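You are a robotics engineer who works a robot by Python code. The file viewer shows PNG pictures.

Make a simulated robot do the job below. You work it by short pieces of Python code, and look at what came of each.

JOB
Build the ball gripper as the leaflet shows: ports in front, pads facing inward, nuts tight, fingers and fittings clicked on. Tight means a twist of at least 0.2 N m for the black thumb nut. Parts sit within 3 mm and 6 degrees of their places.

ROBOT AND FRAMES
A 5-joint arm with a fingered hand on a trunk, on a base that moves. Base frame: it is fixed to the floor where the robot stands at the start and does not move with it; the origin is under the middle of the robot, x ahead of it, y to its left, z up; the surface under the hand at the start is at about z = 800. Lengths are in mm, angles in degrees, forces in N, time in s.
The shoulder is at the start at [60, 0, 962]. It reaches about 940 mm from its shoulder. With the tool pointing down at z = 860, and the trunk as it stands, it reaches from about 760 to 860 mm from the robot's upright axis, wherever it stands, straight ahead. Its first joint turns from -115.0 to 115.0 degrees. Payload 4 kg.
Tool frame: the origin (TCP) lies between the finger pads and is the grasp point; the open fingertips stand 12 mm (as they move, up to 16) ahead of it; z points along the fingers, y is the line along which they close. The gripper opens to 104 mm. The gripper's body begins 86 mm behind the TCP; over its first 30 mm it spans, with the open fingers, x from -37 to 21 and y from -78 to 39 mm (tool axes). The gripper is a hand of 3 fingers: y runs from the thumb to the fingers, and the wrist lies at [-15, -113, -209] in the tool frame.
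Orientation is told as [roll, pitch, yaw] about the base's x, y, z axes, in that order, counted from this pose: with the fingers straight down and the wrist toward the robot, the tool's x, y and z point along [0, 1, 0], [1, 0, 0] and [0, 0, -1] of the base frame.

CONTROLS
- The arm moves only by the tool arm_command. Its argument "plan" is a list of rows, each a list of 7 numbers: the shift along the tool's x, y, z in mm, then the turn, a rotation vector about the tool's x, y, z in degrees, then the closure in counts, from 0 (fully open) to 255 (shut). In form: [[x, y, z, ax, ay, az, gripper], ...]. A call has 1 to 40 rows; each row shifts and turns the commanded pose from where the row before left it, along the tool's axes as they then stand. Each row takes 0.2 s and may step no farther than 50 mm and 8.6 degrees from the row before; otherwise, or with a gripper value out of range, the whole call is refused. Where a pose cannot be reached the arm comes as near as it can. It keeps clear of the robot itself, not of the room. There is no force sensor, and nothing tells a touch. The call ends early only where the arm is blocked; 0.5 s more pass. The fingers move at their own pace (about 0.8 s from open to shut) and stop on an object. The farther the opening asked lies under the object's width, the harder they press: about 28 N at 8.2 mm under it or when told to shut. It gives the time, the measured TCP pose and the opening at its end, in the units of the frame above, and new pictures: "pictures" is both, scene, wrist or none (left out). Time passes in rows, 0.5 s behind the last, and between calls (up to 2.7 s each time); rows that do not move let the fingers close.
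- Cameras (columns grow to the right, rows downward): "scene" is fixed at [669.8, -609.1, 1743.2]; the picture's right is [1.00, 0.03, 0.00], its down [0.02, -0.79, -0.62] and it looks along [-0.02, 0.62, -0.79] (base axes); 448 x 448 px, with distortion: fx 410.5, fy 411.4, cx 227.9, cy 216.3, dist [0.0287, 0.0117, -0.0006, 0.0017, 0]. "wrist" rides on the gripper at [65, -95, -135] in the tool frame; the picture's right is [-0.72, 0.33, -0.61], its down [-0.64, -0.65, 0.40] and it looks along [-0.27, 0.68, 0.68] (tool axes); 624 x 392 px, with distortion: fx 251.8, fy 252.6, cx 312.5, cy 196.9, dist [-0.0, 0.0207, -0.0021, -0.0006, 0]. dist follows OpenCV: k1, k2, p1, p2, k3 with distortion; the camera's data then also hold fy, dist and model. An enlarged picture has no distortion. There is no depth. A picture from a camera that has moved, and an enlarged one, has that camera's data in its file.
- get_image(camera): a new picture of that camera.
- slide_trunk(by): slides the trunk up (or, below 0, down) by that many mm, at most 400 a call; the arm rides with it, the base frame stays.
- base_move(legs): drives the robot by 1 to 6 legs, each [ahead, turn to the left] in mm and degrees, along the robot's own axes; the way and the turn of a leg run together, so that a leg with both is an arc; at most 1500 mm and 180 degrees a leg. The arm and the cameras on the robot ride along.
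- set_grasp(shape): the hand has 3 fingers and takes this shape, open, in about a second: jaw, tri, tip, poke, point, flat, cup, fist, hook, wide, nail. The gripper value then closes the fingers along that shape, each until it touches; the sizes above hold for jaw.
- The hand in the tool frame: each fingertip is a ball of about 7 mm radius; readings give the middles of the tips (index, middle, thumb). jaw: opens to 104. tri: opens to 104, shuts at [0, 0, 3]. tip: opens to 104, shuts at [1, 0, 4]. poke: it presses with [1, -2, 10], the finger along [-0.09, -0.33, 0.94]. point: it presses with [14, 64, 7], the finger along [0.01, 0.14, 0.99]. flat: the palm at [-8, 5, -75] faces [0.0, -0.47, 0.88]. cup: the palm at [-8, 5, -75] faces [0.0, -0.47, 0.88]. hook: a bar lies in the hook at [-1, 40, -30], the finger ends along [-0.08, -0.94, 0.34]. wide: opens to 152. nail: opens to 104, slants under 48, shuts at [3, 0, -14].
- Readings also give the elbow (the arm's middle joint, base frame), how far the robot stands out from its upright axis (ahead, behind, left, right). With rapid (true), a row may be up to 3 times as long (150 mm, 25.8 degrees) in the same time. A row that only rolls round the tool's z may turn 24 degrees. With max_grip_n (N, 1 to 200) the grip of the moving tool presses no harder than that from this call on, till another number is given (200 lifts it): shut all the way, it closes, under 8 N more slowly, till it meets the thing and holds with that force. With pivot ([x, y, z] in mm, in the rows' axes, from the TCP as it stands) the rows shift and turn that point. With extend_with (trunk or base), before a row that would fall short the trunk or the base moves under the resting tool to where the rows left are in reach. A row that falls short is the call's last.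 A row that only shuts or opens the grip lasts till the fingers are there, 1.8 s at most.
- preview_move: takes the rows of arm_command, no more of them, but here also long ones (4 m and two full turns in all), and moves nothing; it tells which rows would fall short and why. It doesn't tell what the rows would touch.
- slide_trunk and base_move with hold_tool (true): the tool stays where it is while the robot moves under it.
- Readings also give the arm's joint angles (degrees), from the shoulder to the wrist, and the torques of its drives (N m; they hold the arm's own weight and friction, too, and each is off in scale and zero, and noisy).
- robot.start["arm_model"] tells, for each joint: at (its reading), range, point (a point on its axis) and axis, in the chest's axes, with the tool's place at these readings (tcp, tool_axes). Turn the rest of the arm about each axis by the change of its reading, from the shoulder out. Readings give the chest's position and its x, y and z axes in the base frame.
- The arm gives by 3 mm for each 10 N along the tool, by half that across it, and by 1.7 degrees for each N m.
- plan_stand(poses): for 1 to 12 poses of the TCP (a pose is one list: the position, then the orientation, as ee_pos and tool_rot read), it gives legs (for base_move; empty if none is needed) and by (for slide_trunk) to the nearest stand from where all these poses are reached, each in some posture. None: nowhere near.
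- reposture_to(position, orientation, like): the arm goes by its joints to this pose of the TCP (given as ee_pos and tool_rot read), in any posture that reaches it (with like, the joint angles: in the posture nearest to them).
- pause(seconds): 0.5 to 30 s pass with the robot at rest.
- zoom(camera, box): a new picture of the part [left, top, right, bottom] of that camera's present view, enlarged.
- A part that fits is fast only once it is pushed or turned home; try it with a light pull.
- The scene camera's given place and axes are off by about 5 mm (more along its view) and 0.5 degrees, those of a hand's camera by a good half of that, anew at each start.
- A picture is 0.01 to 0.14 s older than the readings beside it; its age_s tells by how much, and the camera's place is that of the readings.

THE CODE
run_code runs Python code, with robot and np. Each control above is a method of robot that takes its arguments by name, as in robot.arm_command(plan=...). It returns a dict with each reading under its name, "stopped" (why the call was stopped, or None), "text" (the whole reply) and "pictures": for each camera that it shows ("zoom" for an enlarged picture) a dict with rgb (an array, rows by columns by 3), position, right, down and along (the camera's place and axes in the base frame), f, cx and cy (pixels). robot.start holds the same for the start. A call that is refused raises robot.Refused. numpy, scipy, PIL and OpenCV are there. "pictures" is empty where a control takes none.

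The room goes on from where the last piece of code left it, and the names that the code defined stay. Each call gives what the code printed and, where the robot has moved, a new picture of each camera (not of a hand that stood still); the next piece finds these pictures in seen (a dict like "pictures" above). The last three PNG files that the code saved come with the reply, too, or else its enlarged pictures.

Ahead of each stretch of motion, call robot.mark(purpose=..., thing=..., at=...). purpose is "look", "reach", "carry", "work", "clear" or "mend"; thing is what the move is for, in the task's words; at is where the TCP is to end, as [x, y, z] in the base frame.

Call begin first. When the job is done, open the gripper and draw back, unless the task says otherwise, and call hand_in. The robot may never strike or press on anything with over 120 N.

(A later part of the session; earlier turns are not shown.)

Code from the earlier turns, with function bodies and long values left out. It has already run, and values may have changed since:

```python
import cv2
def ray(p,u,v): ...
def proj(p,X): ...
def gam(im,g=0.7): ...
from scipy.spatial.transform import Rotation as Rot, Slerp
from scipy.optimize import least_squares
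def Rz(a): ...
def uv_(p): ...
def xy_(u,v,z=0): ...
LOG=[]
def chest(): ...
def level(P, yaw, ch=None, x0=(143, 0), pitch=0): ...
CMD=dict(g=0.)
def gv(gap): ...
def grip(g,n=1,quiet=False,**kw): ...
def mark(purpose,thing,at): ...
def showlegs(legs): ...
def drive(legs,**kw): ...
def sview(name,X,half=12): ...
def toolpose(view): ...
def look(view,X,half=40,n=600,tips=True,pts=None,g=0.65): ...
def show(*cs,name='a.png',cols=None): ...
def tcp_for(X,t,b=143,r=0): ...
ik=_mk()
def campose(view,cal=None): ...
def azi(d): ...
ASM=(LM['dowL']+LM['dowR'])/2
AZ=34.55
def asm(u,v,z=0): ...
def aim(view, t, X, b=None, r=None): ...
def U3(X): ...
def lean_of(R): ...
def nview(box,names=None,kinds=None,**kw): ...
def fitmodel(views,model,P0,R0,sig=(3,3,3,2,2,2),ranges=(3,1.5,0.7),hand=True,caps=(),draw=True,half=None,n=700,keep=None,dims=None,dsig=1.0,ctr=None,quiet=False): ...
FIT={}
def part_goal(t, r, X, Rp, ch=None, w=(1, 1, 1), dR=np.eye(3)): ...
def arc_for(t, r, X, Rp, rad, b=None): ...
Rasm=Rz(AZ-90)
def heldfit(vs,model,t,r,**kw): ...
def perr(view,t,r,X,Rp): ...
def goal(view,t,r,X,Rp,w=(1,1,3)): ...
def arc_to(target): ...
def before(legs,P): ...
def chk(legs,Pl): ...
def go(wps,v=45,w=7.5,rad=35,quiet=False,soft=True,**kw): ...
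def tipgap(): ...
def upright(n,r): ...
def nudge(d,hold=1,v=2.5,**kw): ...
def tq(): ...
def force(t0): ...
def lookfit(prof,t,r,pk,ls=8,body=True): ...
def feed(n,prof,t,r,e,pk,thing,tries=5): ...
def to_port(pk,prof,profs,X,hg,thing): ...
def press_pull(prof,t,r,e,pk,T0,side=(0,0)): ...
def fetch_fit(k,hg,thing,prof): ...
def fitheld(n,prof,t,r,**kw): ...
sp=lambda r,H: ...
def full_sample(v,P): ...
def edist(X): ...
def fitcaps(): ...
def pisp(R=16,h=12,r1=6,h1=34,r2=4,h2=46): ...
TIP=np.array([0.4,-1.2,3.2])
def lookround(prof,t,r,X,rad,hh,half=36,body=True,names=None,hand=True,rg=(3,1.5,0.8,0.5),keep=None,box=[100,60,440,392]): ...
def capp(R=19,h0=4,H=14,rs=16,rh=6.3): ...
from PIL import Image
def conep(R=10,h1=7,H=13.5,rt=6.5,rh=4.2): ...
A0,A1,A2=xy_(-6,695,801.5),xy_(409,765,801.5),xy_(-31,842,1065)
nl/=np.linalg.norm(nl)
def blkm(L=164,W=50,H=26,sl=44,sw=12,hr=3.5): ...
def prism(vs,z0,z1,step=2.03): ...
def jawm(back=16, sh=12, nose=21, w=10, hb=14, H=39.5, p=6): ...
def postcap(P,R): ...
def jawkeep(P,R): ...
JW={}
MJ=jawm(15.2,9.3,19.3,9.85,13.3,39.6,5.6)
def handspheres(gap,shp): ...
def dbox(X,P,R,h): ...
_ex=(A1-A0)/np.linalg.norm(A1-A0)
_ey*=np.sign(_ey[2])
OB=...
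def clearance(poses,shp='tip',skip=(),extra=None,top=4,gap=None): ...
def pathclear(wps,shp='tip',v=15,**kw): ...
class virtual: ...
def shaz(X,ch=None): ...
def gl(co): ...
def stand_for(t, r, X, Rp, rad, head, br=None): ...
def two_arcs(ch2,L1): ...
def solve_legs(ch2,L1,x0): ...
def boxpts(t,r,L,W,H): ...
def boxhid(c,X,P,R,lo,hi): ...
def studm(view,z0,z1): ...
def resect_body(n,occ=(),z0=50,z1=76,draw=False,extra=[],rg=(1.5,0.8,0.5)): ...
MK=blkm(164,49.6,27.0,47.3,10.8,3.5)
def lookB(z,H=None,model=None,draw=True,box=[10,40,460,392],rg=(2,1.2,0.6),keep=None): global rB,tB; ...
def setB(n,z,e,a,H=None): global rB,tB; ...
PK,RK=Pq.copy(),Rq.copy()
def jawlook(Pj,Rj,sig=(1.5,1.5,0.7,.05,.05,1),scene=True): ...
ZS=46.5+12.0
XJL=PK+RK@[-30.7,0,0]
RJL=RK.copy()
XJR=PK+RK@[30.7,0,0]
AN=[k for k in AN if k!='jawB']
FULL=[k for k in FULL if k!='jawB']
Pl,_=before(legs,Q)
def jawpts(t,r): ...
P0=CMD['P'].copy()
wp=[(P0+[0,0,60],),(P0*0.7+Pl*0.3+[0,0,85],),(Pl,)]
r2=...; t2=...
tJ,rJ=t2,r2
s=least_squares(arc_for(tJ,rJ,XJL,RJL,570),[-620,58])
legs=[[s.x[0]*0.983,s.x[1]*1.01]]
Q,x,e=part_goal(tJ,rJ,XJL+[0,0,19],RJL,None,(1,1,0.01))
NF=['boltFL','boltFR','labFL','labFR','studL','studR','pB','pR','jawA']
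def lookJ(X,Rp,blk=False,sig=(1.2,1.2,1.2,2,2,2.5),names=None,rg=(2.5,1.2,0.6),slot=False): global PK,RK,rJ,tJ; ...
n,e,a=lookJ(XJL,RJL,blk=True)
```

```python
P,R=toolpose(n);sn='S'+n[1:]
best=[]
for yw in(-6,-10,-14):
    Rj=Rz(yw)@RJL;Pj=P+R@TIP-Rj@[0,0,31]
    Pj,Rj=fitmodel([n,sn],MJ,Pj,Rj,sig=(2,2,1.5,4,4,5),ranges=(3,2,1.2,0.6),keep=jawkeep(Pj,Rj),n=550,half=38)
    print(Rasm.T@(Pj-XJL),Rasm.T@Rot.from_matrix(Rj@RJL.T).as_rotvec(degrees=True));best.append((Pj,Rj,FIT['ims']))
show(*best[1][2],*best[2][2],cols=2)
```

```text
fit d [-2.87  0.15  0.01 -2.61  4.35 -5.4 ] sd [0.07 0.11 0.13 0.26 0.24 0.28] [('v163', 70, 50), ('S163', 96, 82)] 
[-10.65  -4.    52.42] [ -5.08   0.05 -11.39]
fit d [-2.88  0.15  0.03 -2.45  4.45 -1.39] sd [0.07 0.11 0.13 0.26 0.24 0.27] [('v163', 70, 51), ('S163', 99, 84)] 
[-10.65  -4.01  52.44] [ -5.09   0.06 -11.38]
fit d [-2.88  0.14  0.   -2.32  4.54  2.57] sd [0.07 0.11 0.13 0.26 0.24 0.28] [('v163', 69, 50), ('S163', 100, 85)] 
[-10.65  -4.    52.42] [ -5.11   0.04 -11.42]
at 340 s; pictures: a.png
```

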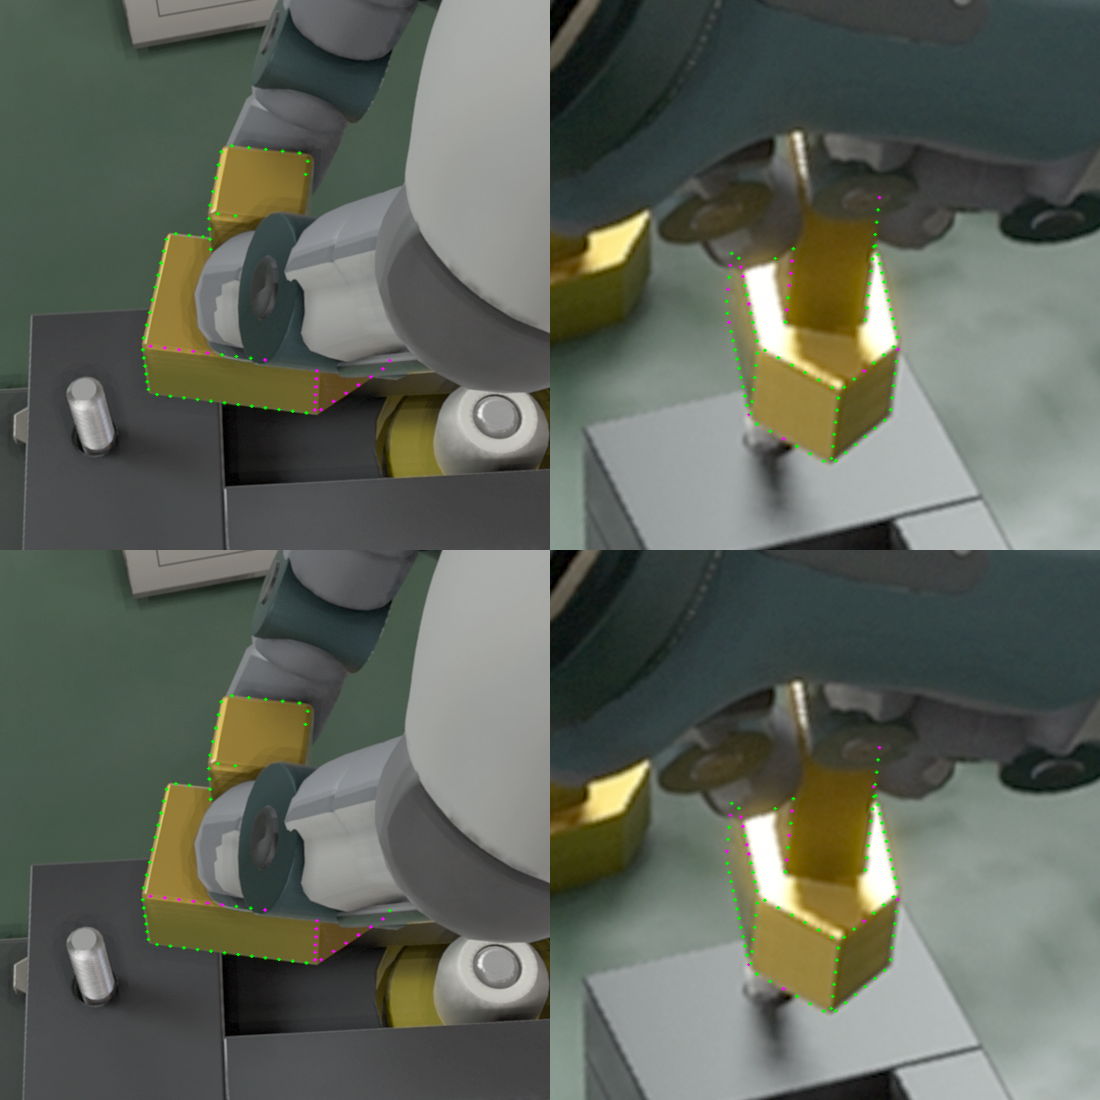

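```python
tJ,rJ=R.T@(best[1][0]-P),R.T@best[1][1]
n,e,a=lookJ(XJL,RJL)
brJ=upright(n,rJ);print(brJ)
Q,x,e_=part_goal(tJ,rJ,XJL+[0,0,19],RJL,None,(1,1,0.01));print(x,Rasm.T@e_)
for L in(-40,-60,-80,-100):
  for T in(0,8):
    with virtual([[L,T]]):
        Q,x,e_=part_goal(tJ,rJ,XJL+[0,0,19],RJL,None,(1,1,0.01));print(L,T,x,Rasm.T@e_,ik(Q,*x)[0],uv_(chest()[0]),np.hypot(*(uv_(chest()[0])-[730,390])).round())
print([ (l['clock'],l['fingertips'][0],l['fingertips'][2]) for l in LOG[-5:]])
```

```text
resect [-0.72  0.24 -0.76 -0.05 -0.06 -0.08] {'boltFL': 0.07, 'labFL': 0.14, 'studL': 0.26, 'studR': 0.03, 'pB': 0.15, 'pR': 0.15, 'jawA': 0.11}
fit d [ 0.01  0.01 -0.   -0.03  0.05 -0.04] sd [0.07 0.11 0.13 0.26 0.23 0.26] [('v164', 70, 51), ('S164', 98, 88)] 
v164 part error uvz [-10.65  -4.    52.44] rot [ -5.15   0.07 -11.42]
[130.21  37.55]
[130.36  37.39] [ 0.   -0.   -9.73]
-40 0 [130.36  37.39] [ 0.   -0.   -5.73] [ 98.24  28.99 123.6  -22.23  37.39] [364.67  70.44] 485.0
-40 8 [130.36  37.39] [ 0.  -0.  -5.6] [106.12  29.54 122.5  -21.68  37.39] [362.97  72.66] 485.0
-60 0 [130.36  37.39] [ 0.  -0.  -3.7] [ 96.22  28.87 123.85 -22.35  37.39] [381.09  81.86] 465.0
-60 8 [130.36  37.39] [ 0.   -0.   -3.62] [104.13  29.28 123.02 -21.94  37.39] [378.54  85.18] 465.0
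-80 0 [130.36  37.39] [ 0.   -0.   -1.66] [ 94.18  28.82 123.95 -22.4   37.39] [397.51  93.28] 446.0
-80 8 [130.36  37.39] [ 0.   -0.   -1.61] [102.12  29.09 123.39 -22.12  37.39] [394.11  97.71] 445.0
-100 0 [130.36  37.39] [-0.    0.    0.38] [ 92.14  28.84 123.9  -22.38  37.39] [413.93 104.7 ] 426.0
-100 8 [130.36  37.39] [-0.    0.    0.42] [100.1   28.98 123.63 -22.24  37.39] [409.68 110.23] 425.0
[(331.2, [-0.1, 20.9, 4.1], [0.4, -21.8, 3.3]), (332.4, [-0.1, 20.9, 4.1], [0.4, -21.8, 3.3]), (334.3, [1.8, 9.4, 4.6], [-0.6, -11.5, 2.2]), (336.8, [3.1, 10.5, 4.3], [0.6, -11.2, 2.0]), (340.4, [0.9, 10.1, 4.5], [2.1, -9.8, 1.9])]
at 340 s; pictures: a.png
```

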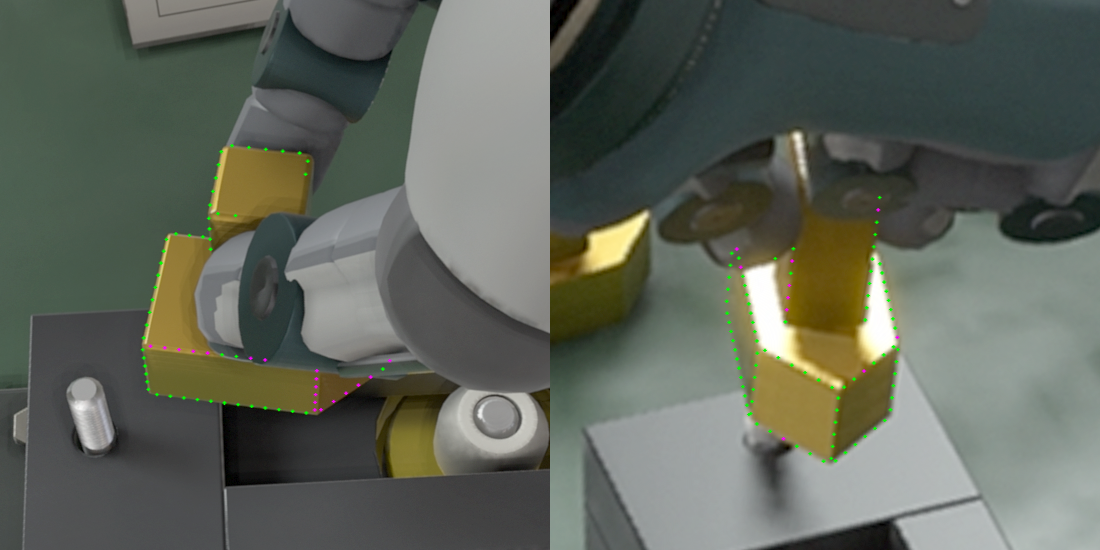

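```python
XJL=PK+RK@[-30.7,0,0]+Rasm@[0.4,0,0];XJL[2]=ASM[2]+ZS;RJL=Rz(0.15)@RK
drive([[-78,0]])
Q,x,e_=part_goal(tJ,rJ,XJL+[0,0,20],RJL,None,(1,0.5,1));print(x,Rasm.T@e_)
wp=[(Q+xy_(10,6,24),*x),(Q+[0,0,8],*x),(Q,*x)]
if pathclear(wp,'tip',extra=jawpts(tJ,rJ),gap=10,rad=15)>2.5:
    go(wp,v=22,rad=15);n,e,a=lookJ(XJL,RJL,sig=(1.5,1.5,1.5,3,3,4),rg=(3,2,1.2,0.6))
```

```text
base [394.89  91.24] 1133.5 heading 124.79
t 341.9 P [516.3 249.2 980.2] uv [ 87.56 566.57] P-cmd [0. 0. 0.] rot err [-0.02 -0.05 -0.02] gap 8.5 tips [[0.9, 10.1, 4.5], [-8.9, -1.1, -59.8], [-0.1, -11.7, 2.2]] stop None
[129.92  35.28] [ 1.13 -1.   -0.47]
clearance [('stack', (4.7, 'part')), ('studL', (21.6, 'part')), ('ports', (32.9, 'part')), ('studR', (47.6, 'part'))]
t 343.6 P [447.9 268.3 945.5] uv [ 33.04 521.06] P-cmd [-1.34  0.13 -2.15] rot err [ 0.04 -0.04  0.03] gap 8.5 tips [[0.9, 10.1, 4.5], [-8.9, -1.1, -59.8], [-0.1, -11.7, 2.2]] stop None
resect [-0.49 -0.45  0.53 -0.02 -0.03 -0.03] {'boltFL': 0.08, 'labFL': 0.12, 'studL': 0.27, 'studR': 0.03, 'pB': 0.23, 'pR': 0.23, 'jawA': 0.06}
fit d [ 1.97  0.04 -0.22  1.08 -3.34  6.87] sd [0.11 0.17 0.16 0.31 0.28 0.35] [('v165', 61, 48), ('S165', 76, 55)] 
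v165 part error uvz [ 0.13 -0.43 19.22] rot [ 4.64 -1.93  6.45]
at 344 s; pictures: scene, wrist, a.png
```

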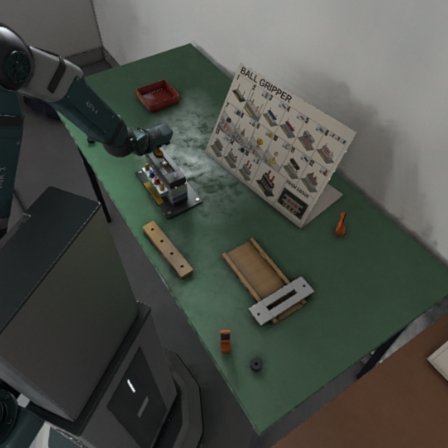

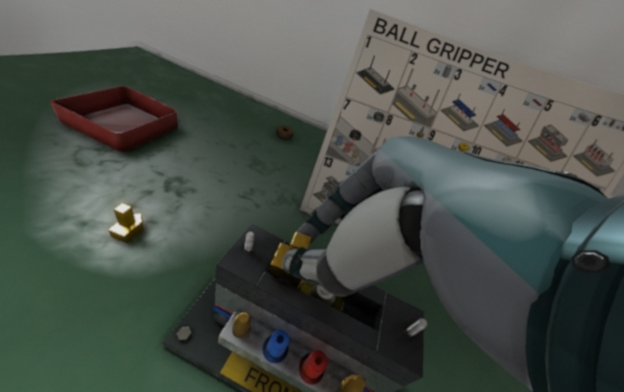

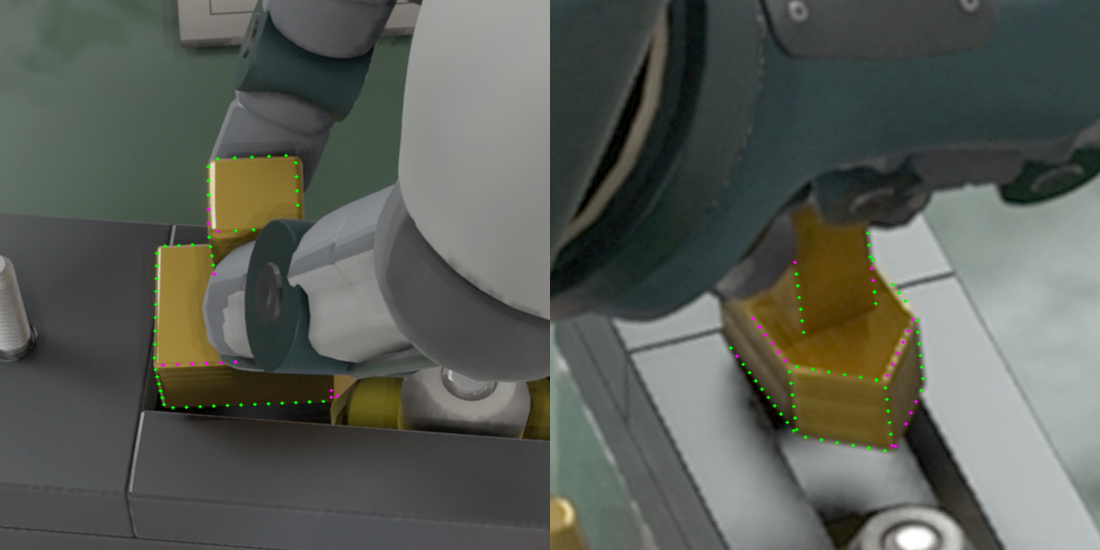

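```python
for w in((1,.5,1),(1,.5,1.5),(.7,.5,1.5)):
    Q,x=goal(n,tJ,rJ,XJL+[0,0,18.3],RJL,w)
Q,x=goal(n,tJ,rJ,XJL+[0,0,18.3],RJL,(0.8,.5,1.3))
go([(Q,*x)],v=3,w=2.5);n,e,a=lookJ(XJL,RJL,sig=(1.5,1.5,1.5,3,3,4),rg=(3,2,1.2,0.6));T0=tq()
```

```text
goal [133.85  43.53] left over rot [-1.75  1.52  0.64]
goal [133.97  43.97] left over rot [-2.01  1.74  0.33]
goal [133.67  43.99] left over rot [-1.76  1.91  0.31]
goal [133.78  43.86] left over rot [-1.8   1.77  0.41]
t 344.9 P [452.7 268.9 945.4] uv [ 35.26 525.36] P-cmd [-1.04  0.1  -1.14] rot err [-0.15 -0.    0.19] gap 8.7 tips [[0.9, 10.1, 4.5], [-8.9, -1.1, -59.8], [1.6, -11.1, 1.6]] stop None
resect [-0.86  0.37 -0.12 -0.01 -0.08 -0.02] {'boltFL': 0.14, 'labFL': 0.24, 'studL': 0.24, 'studR': 0.03, 'pB': 0.16, 'pR': 0.14, 'jawA': 0.1}
fit d [-0.66  0.02  0.47  0.76  1.34 -0.81] sd [0.09 0.14 0.15 0.29 0.28 0.35] [('v166', 61, 46), ('S166', 70, 58)] 
v166 part error uvz [-0.5   0.15 18.29] rot [-2.46  3.01 -0.59]
at 345 s; pictures: scene, wrist, a.png
```

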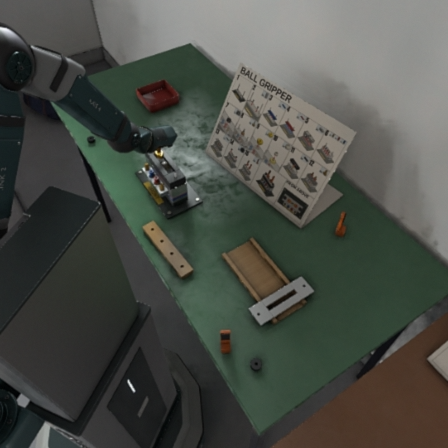

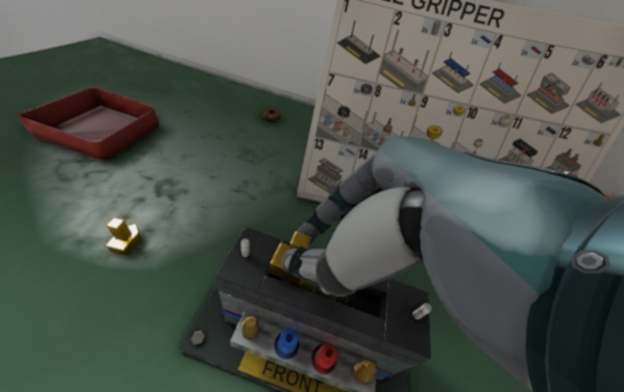

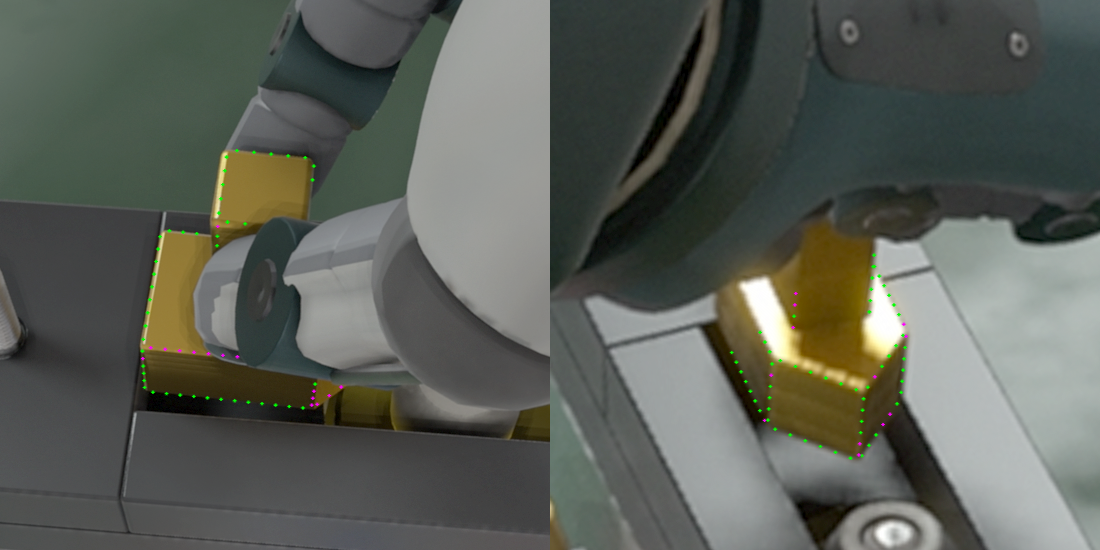

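```python
go([(CMD['P']+xy_(0.1,-0.25,-8),)],v=2.5,quiet=True);F=force(T0);print('force',F)
n,e,a=lookJ(XJL,RJL,slot=True)
if F[2]<2.5 and e[2]<12.5:
    go([(CMD['P']+[0,0,-(e[2]-0.3)],)],v=3);F=force(T0);print('force',F)
    n,e,a=lookJ(XJL,RJL,slot=True)
```

```text
force [ 0.78 -0.73  0.82]
resect [-0.24  0.47 -0.01 -0.   -0.05 -0.04] {'boltFL': 0.08, 'labFL': 0.16, 'studL': 0.25, 'studR': 0.01, 'pB': 0.17, 'pR': 0.17, 'jawA': 0.07}
fit d [-0.34  0.   -0.32 -0.22  0.8   0.62] sd [0.14 0.17 0.18 0.35 0.39 0.48] [('v167', 48, 30), ('S167', 63, 52)] 
v167 part error uvz [ 0.07  0.06 10.65] rot [-3.25  3.14  0.01]
t 347.5 P [452.  267.6 928.6] uv [ 35.94 524.04] P-cmd [-1.59 -0.98  0.41] rot err [-0.1  -0.09  0.18] gap 9.0 tips [[0.9, 10.1, 4.5], [-8.9, -1.1, -59.8], [1.0, -11.2, 2.3]] stop None
force [-1.25 -0.87  2.04]
resect [ 0.46  0.44 -0.37 -0.02 -0.08 -0.07] {'boltFL': 0.08, 'labFL': 0.18, 'studL': 0.23, 'pB': 0.2, 'pR': 0.2, 'jawA': 0.06}
fit d [ 0.08  0.27  0.39  0.48 -0.61  0.36] sd [0.14 0.19 0.18 0.35 0.38 0.46] [('v168', 38, 29), ('S168', 46, 33)] 
v168 part error uvz [-0.75  0.11  1.83] rot [-2.43  3.24  0.44]
at 348 s; pictures: scene, wrist, a.png
```

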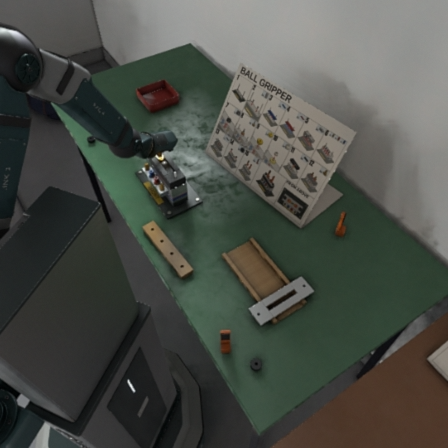

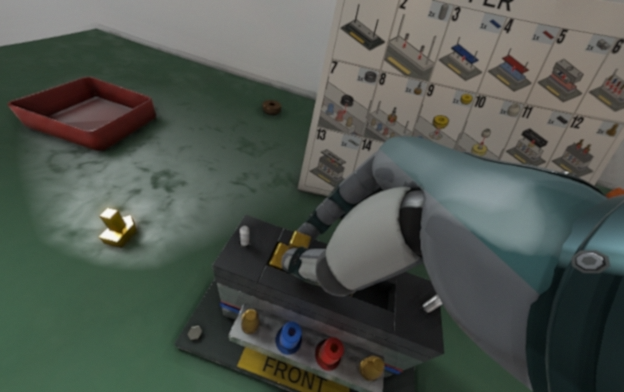

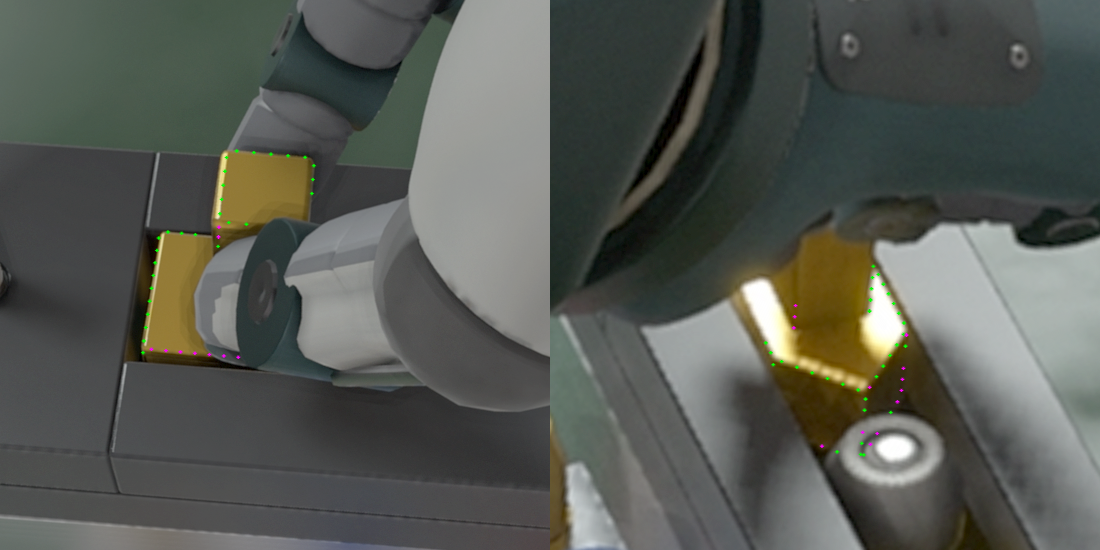

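```python
z=robot.zoom(camera='scene',box=[272,180,316,224])['pictures']['zoom']
# rectify onto the leaflet's plane
Cc=None
d=ray(z,224,224);tt=((A0-z['position'])@nl)/(d@nl);Cc=z['position']+tt*d
g=np.linspace(-60,60,1200);GX=Cc+g[None,:,None]*_ex-g[250:950,None,None]*_ey
uv=proj(z,GX.reshape(-1,3)).reshape(700,1200,2).astype(np.float32)
im=cv2.remap(gam(z['rgb'],0.6),uv[...,0],uv[...,1],cv2.INTER_CUBIC);Image.fromarray(im).save('a.png')
```

```text
at 348 s; pictures: a.png
```

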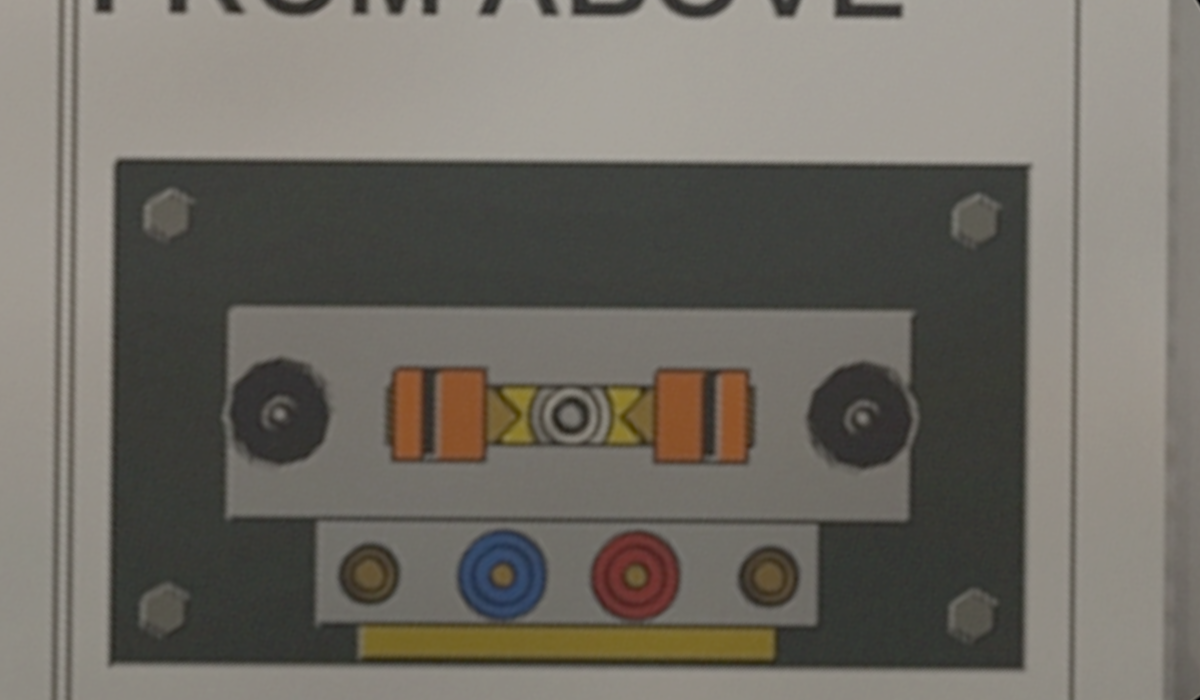

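```python
P0=CMD['P'].copy()
OB['postL']=(asm(-32,0,79),Rasm,np.array([6,6,20.]))
PJ,RJ=JW['jawA'];HG=32.5
Xg=PJ+[0,0,HG];yawJ=azi(RJ[:,0])
print('closing line',yawJ-AZ,shaz(Xg))
br=level(Xg,yawJ);Pg=tcp_for(Xg,TIP,*br);br=level(Pg,yawJ);Pg=tcp_for(Xg,TIP,*br);print(br,lean_of(ik(Pg,*br)[1]))
clearance([(Pg,ik(Pg,*br)[1],gv(26))],'tip',top=5)
mark('clear','brass jaw',P0+[0,0,40])
grip(gv(25),quiet=True)
n,e,a=lookJ(XJL,RJL,slot=True,sig=(1.5,1.5,1.5,4,4,3))
```

```text
closing line 6.17437268381282 (np.float64(46.8), 705)
[130.71  49.58] 35.25748681481693
clearance [('jawA', (5.7, 'thumb')), ('stack', (11.9, 'wrist')), ('studL', (17.1, 'wrist')), ('table', (24.6, 'tip0')), ('ports', (40.2, 'wrist'))]
resect [-0.56 -0.25 -0.1  -0.02 -0.04 -0.04] {'boltFL': 0.05, 'labFL': 0.14, 'studL': 0.3, 'pB': 0.17, 'pR': 0.18, 'jawA': 0.06}
fit d [ 0.52  0.12  0.5   0.37 -3.41 -0.49] sd [0.17 0.18 0.21 0.4  0.43 0.58] [('v169', 50, 40), ('S169', 41, 30)] 
v169 part error uvz [0.1  1.13 1.31] rot [ 0.59  1.58 -0.06]
at 349 s; pictures: scene, wrist, a.png
```

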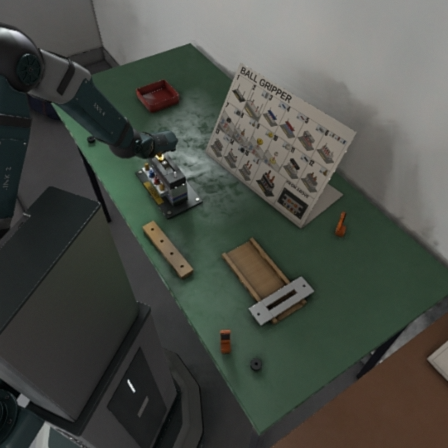

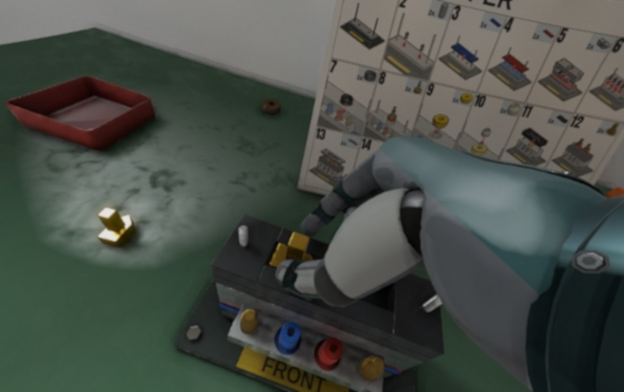

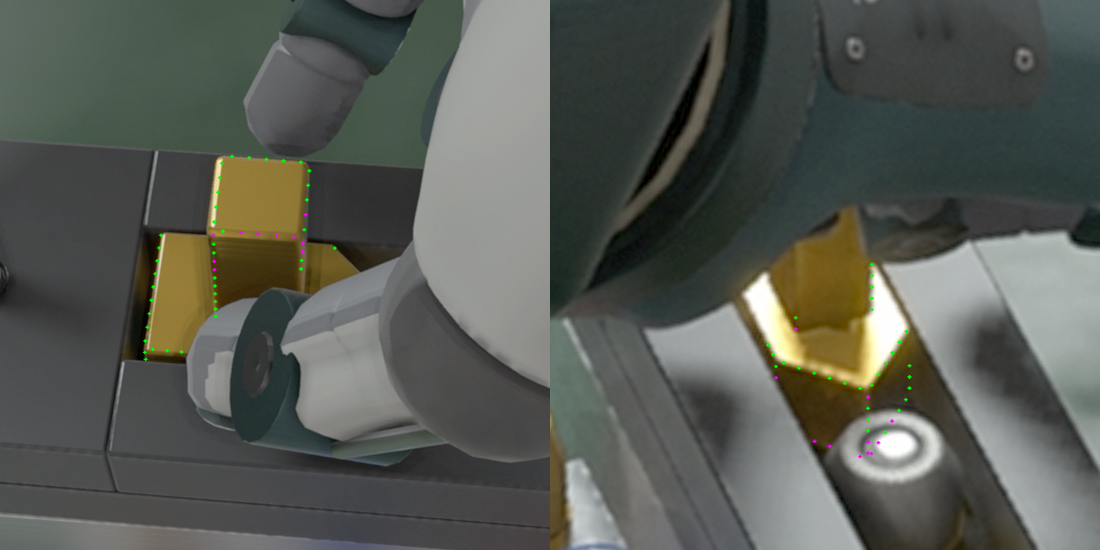

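```python
wp=[(P0+[0,0,42],None,None,gv(27)),(xy_(-120,535,975),*br,gv(27)),(Pg+[0,0,75],*br,gv(27)),(Pg+[0,0,24],*br,gv(27))]
mark('reach','brass jaw',Pg)
if pathclear(wp,'tip',skip=('postL',),rad=25)>6:
    go(wp,v=38,rad=25)
    n=nview([200,150,400,350]);sn='S'+n[1:];sview(sn,[PJ,PJ+[0,0,40],asm(-90,0,70),asm(90,0,70)],14)
    P1,R1=fitmodel([n],MJ,PJ,RJ,sig=(1.5,1.5,0.7,.05,.05,1),ranges=(3,1.5,0.7),keep=jawkeep(PJ,RJ),n=600,half=34)
    P,R=toolpose(n);print('pinch in jaw frame',R1.T@(P+R@TIP-P1),'closing line',R1.T@R[:,1])
    show(FIT['ims'][0],look(sn,asm(-20,0,75),45,600,tips=False))
```

```text
clearance [('jawA', (14.2, 'thumb')), ('stack', (16.0, 'tip0')), ('studL', (28.2, 'wrist')), ('ports', (42.2, 'thumb'))]
t 351.6 P [350.5 443.1 857.8] uv [-166.17  539.98] P-cmd [-1.1  -0.65 -2.33] rot err [ 0.1  -0.05 -0.13] gap 27.4 tips [[-0.2, 20.7, 4.6], [-9.3, -4.0, -47.4], [1.4, -22.1, 3.4]] stop None
fit d [ 0.39 -0.02 -0.41  0.01 -0.   -0.69] sd [0.16 0.27 0.56 0.05 0.05 0.55] [('v170', 31, 30)] 
pinch in jaw frame [-0.67  1.1  54.84] closing line [1.   0.01 0.  ]
at 352 s; pictures: scene, wrist, a.png
```

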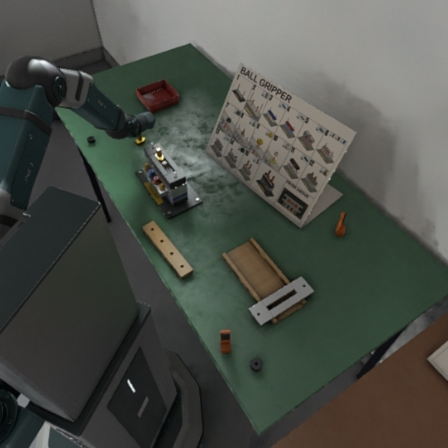

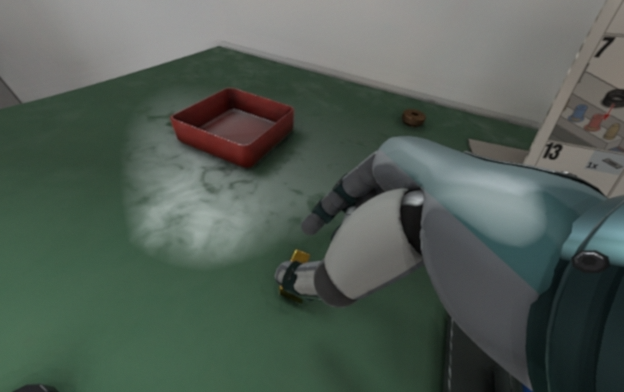

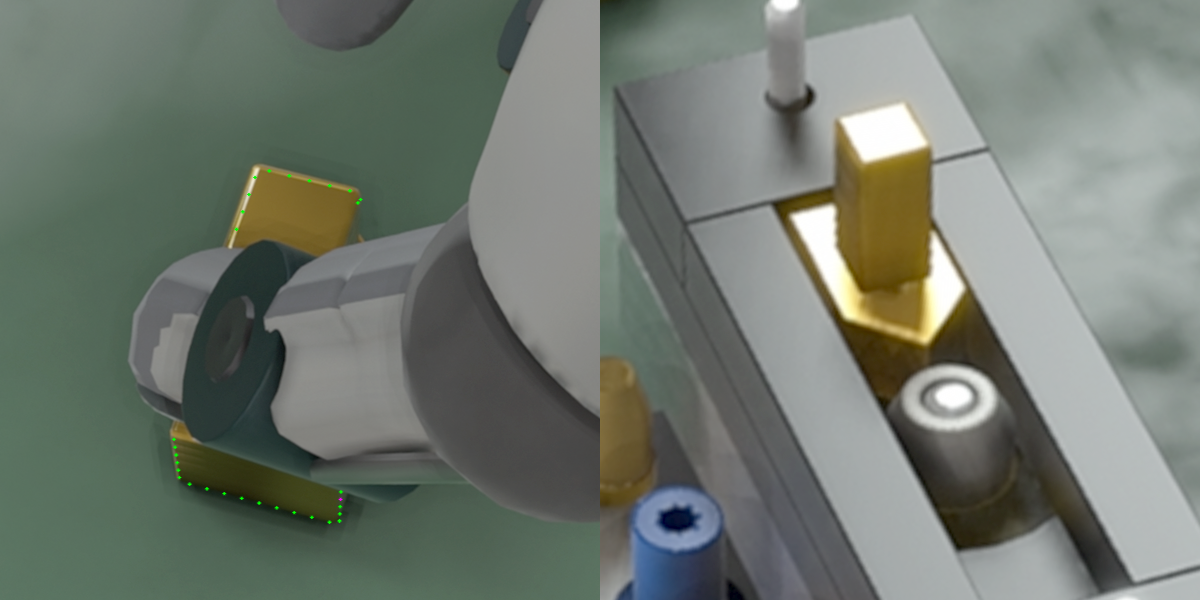

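```python
Q=aim(n,TIP+[0.5,0,0],P1+[0,0,HG]);Q=CMD['P']+(Q-CMD['P'])*[0.7,0.7,1]
go([(Q+[0,0,14],),(Q,)],v=10,rad=4)
n,P1,R1=jawlook(P1,R1)
```

```text
t 352.9 P [351.2 443.8 837.2] uv [-166.35  540.95] P-cmd [-1.43  0.56 -0.3 ] rot err [ 0.3  -0.13  0.06] gap 27.4 tips [[-0.2, 20.7, 4.6], [-9.3, -4.0, -47.4], [1.4, -22.1, 3.4]] stop None
fit d [-0.43 -0.82  0.4  -0.   -0.   -0.05] sd [0.1  0.15 0.22 0.05 0.05 0.59] [('v171', 48, 42), ('S171', 14, 9)] 
pinch in jaw frame [ 0.43  0.83 33.77] closing line [1.   0.01 0.01]
at 353 s; pictures: scene, wrist, a.png
```

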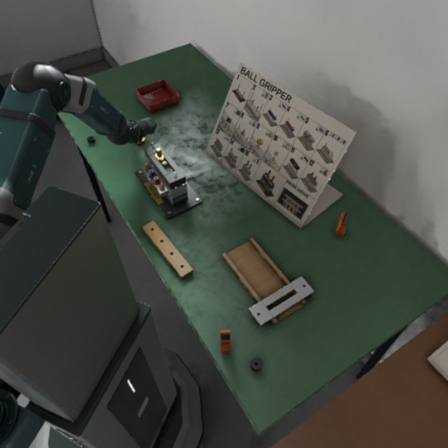

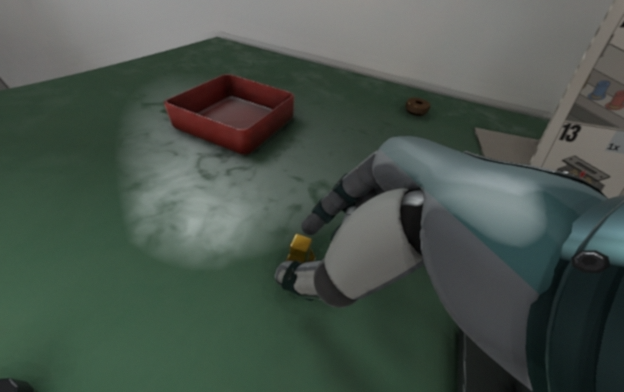

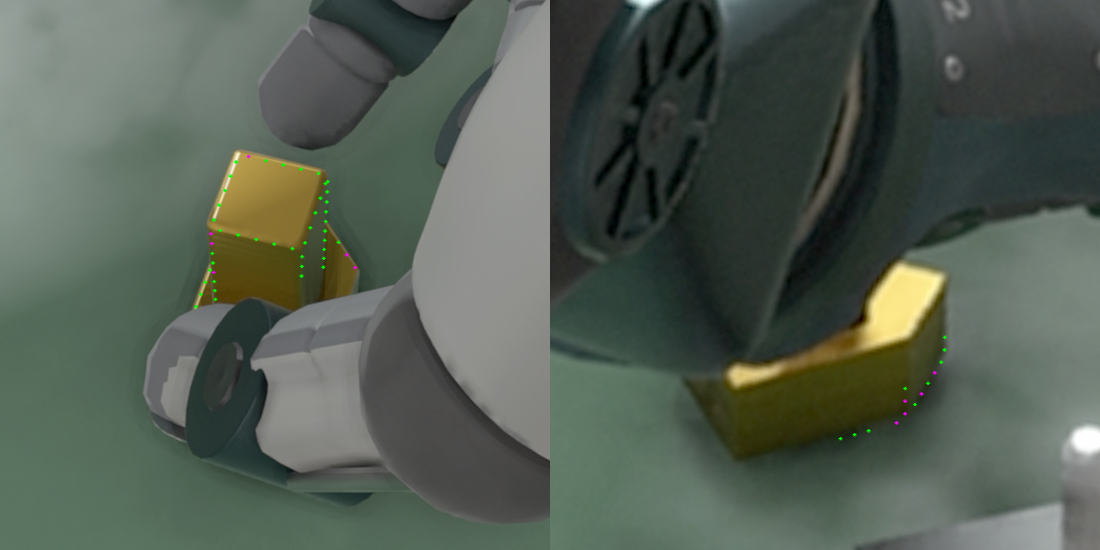

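```python
nudge(R1@[0,-0.9,-1.6],v=2)
grip(255,max_grip_n=12);print(tipgap())
n,P2,R2=jawlook(P1,R1,sig=(1.5,1.5,0.5,1.5,1.5,4))
P,R=toolpose(n);tJ,rJ=R.T@(P2-P),R.T@R2;print(tJ,Rot.from_matrix(R2@R1.T).as_rotvec(degrees=True))
```

```text
t 354.7 P [352.7 443.  835.5] uv [-164.84  541.73] P-cmd [-0.51  0.45 -0.4 ] rot err [ 0.1  -0.05  0.02] gap 8.0 tips [[0.8, 9.1, 4.4], [-8.9, -4.1, -49.4], [-0.1, -12.6, 3.1]] stop None
21.7
fit d [-0.46 -0.58 -0.13  0.5  -0.79  1.23] sd [0.15 0.24 0.36 0.4  0.36 0.65] [('v172', 65, 53), ('S172', 4, 3)] 
pinch in jaw frame [ 2.31 -0.5  31.06] closing line [ 1.   -0.01 -0.01]
[-17.23  -3.1   28.8 ] [ 0.5  -0.79  1.23]
at 355 s; pictures: scene, wrist, a.png
```

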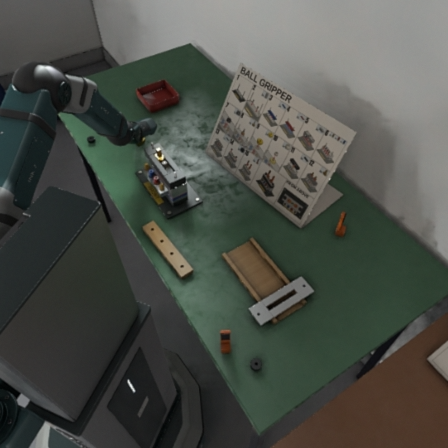

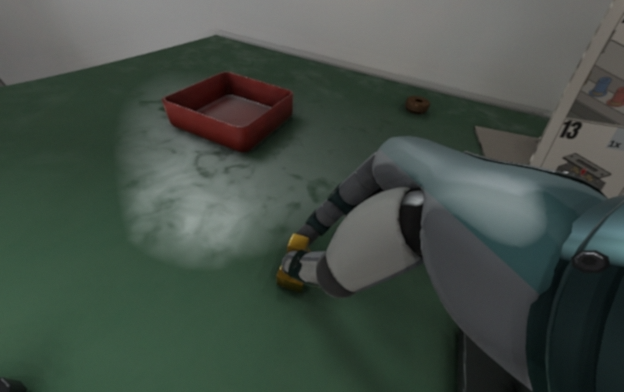

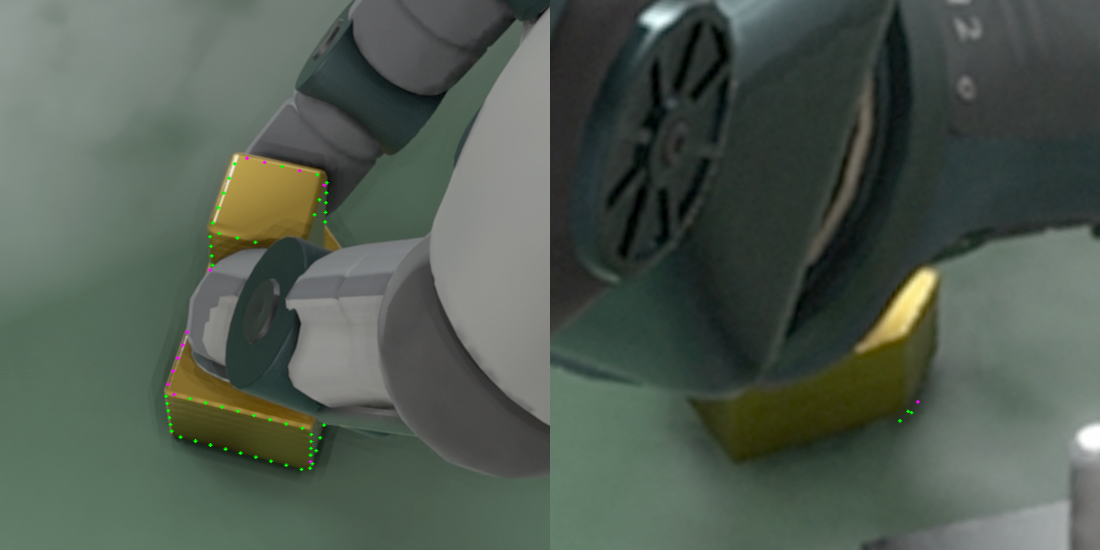

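```python
OB.pop('jawA');AN=[k for k in AN if k!='jawA'];FULL=[k for k in FULL if k!='jawA'];NF=[k for k in NF if k!='jawA']
ZS=59.3
XJR=asm(31.0,0.1,ZS);RJR=RJL@Rz(180)
brN=upright(n,rJ);brF2=(360-brN[0],brN[1]-180);print(brN,brF2,ik(CMD['P'],*brF2)[1]@rJ[:,2])
def stand_for(t,r,X,Rp,rad,head,br=None):
    br=br or (CMD['b'],CMD['r']);z=chest()[0][2];P=X-Rp@r.T@t
    def ch(a):c=P-Rz(AZ+a)@[rad,0,0]-Rz(AZ+head)@[60,0,0];c[2]=z;return c,AZ+head
    f=lambda x:[azi(Rp.T@(ik(P,*br,ch(x[0]))[1]@r)[:,0])]
    a=min((least_squares(f,[a0]) for a0 in(-60,0,60)),key=lambda s:s.cost).x[0];return ch(a),a
for rad in(340,380,410,440):
    ch_,a_=stand_for(tJ,rJ,XJR,RJR,rad,5,brF2);Pf=XJR-RJR@rJ.T@tJ
    print(rad,round(a_,1),uv_(ch_[0]),'leg',np.hypot(*(uv_(ch_[0])-[-590,390])).round(),ik(Pf,*brF2,ch_)[0],ik(Pf+[0,0,55],*brF2,ch_)[0],arc_to(uv_(ch_[0])))
OB['postR']=(asm(31,0,79),Rasm,np.array([6,6,20.]))
clearance([(Pf,RJR@rJ.T,gv(8)),(Pf,RJR@rJ.T,gv(22))],'tip',top=6)
```

```text
[131.37  50.45] (np.float64(228.6318553726307), np.float64(-129.54664405675322)) [-0. -0.  1.]
340 -59.3 [-197.16  291.06] leg 405.0 [  58.1    44.09   98.62   85.92 -129.55] [  58.1    37.7    98.99   91.94 -129.55] [[725.6445966713254, -106.84866792232087]]
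380 -58.6 [-229.32  266.92] leg 381.0 [  58.1    49.     88.51   91.13 -129.55] [  58.1    43.06   88.89   96.69 -129.55] [[740.830585085728, -100.99013363400432]]
410 -58.2 [-253.41  248.83] leg 365.0 [  58.1    53.11   80.11   95.41 -129.55] [  58.1    47.46   80.51  100.67 -129.55] [[753.9855556246255, -96.87968050424901]]
440 -57.9 [-277.49  230.75] leg 351.0 [  58.1    57.77   70.67  100.19 -129.55] [  58.1    52.36   71.11  105.16 -129.55] [[768.4837919027923, -93.00064978993548]]
clearance [('postR', (-5.7, 'thumb')), ('studR', (8.3, 'thumb2')), ('stack', (8.5, 'tip0')), ('postL', (14.1, 'fing0')), ('ports', (40.4, 'tip0')), ('studL', (51.6, 'prox0'))]
at 355 s; pictures: none, as the robot has not moved
```

```python
OB.pop('postR')
ch_,a_=stand_for(tJ,rJ,XJR,RJR,315,16,brF2);legs=arc_to(uv_(ch_[0]));print(a_,uv_(ch_[0]),legs)
c,h=chest();Sh=c+Rz(h)@[60,0,0];Pl=Sh+Rz(AZ+49)@[500,0,0];Pl[2]=995
P0=CMD['P'].copy();wp=[(P0+[0,0,70],*brN),(P0*0.75+Pl*0.25+[0,0,105],*brN),(Pl,*brN)]
chk(legs,Pl)
mark('carry','brass jaw',XJR+[0,0,34])
if pathclear(wp,'tip',extra=jawpts(tJ,rJ),gap=10,skip=('table',))>8:
    go(wp,v=35);print(tipgap())
    n=nview([200,150,400,350]);sn='S'+n[1:];P,R=toolpose(n);sview(sn,[P+R@tJ,P],14)
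    t2,r2=heldfit([n,sn],MJ,tJ,rJ,sig=(1.5,1.5,1.5,3,3,4),ranges=(3,1.5,0.7),keep=jawkeep(P+R@tJ,R@rJ),n=550,half=36);print(t2,Rot.from_matrix(R@r2@rJ.T@R.T).as_rotvec(degrees=True),(R@r2)[:,2])
```

```text
-59.79091488196099 [-165.73  308.27] [[708.5638526620884, -111.86922306871875]]
max v chest 483.0 column 302.0
hand [(11, 519), (126, 600), (266, 595)]
end [-165.73  308.27] heading 12.9 shoulder [-179.17  366.74]
clearance [('stack', (16.0, 'wrist')), ('studL', (18.2, 'wrist')), ('postL', (43.7, 'wrist')), ('ports', (44.7, 'wrist'))]
t 357.5 P [299.8 243.4 996.1] uv [-30.45 384.96] P-cmd [ 0.28 -1.09  1.1 ] rot err [ 0.3  -0.16  0.09] gap 7.5 tips [[2.6, 8.0, 3.7], [-7.7, -1.3, -58.9], [1.4, -12.5, 2.9]] stop None
20.5
fit d [-1.47  0.14  1.1  -1.23  1.95  1.49] sd [0.11 0.21 0.19 0.33 0.34 0.46] [('v173', 62, 48), ('S173', 38, 27)] 
[-15.73  -4.13  28.54] [-1.23  1.95  1.49] [0.03 0.02 1.  ]
at 358 s; pictures: scene, wrist, a.png
```

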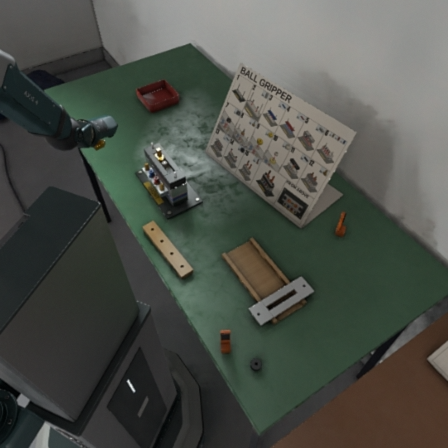

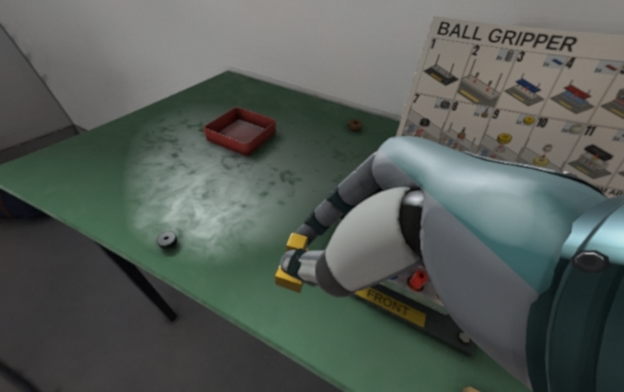

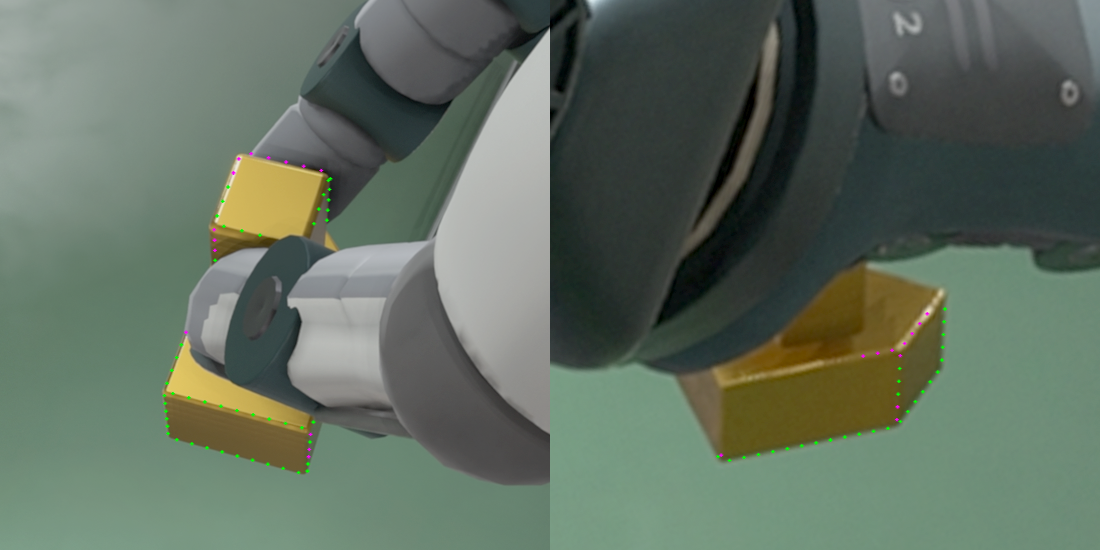

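```python
vNB=nview([140,215,200,265])
tJ,rJ=t2,r2;brN=upright(n,rJ);brF2=(360-brN[0],brN[1]-180);print(brN)
ch_,a_=stand_for(tJ,rJ,XJR,RJR,315,13,brF2);legs=arc_to(uv_(ch_[0]));print(a_,uv_(ch_[0]),legs)
legs=[[legs[0][0]*0.985,legs[0][1]*1.008]];showlegs(legs)
drive(legs)
n=nview([200,150,400,350]);sn='S'+n[1:];P,R=toolpose(n);sview(sn,[P+R@tJ,P],14)
t2,r2=heldfit([n,sn],MJ,tJ,rJ,sig=(1.5,1.5,1.5,3,3,5),ranges=(3,2,1.2,0.7),keep=jawkeep(P+R@tJ,R@rJ),n=550,half=36);print(t2,Rot.from_matrix(R@r2@rJ.T@R.T).as_rotvec(degrees=True),(R@r2)[:,2])
tJ,rJ=t2,r2;brN=upright(n,rJ);brF2=(360-brN[0],brN[1]-180);Pf=XJR-RJR@rJ.T@tJ
print(brF2,'yaw left over',azi(RJR.T@(ik(Pf,*brF2)[1]@rJ)[:,0]),ik(Pf,*brF2)[0])
```

```text
[129.96  48.36]
-62.56349522373767 [-175.73  321.79] [[729.3948928960705, -113.59201561941222]]
max v chest 492.0 column 309.0
hand [(15, 522), (137, 601), (281, 588)]
end [-163.77  322.13] heading 10.3 shoulder [-174.5   381.17]
base [-173.1  324.5] 1131.8 heading 10.39
t 363.1 P [639.  112.4 995.8] uv [269.82 590.05] P-cmd [0. 0. 0.] rot err [-0.14  0.01  0.12] gap 6.5 tips [[2.6, 8.0, 3.7], [-7.7, -1.3, -58.9], [1.4, -12.5, 2.9]] stop None
fit d [ 1.05 -0.23 -1.16  0.49 -0.01  1.02] sd [0.08 0.12 0.11 0.33 0.21 0.28] [('v175', 63, 52), ('S175', 71, 52)] 
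[-15.63  -3.59  30.03] [ 0.49 -0.01  1.02] [ 0.01 -0.04  1.  ]
(np.float64(230.67680253985958), np.float64(-132.17747862124352)) yaw left over 1.4226343047270116 [  66.27   41.63  104.48   84.57 -132.18]
at 363 s; pictures: scene, wrist, a.png
```

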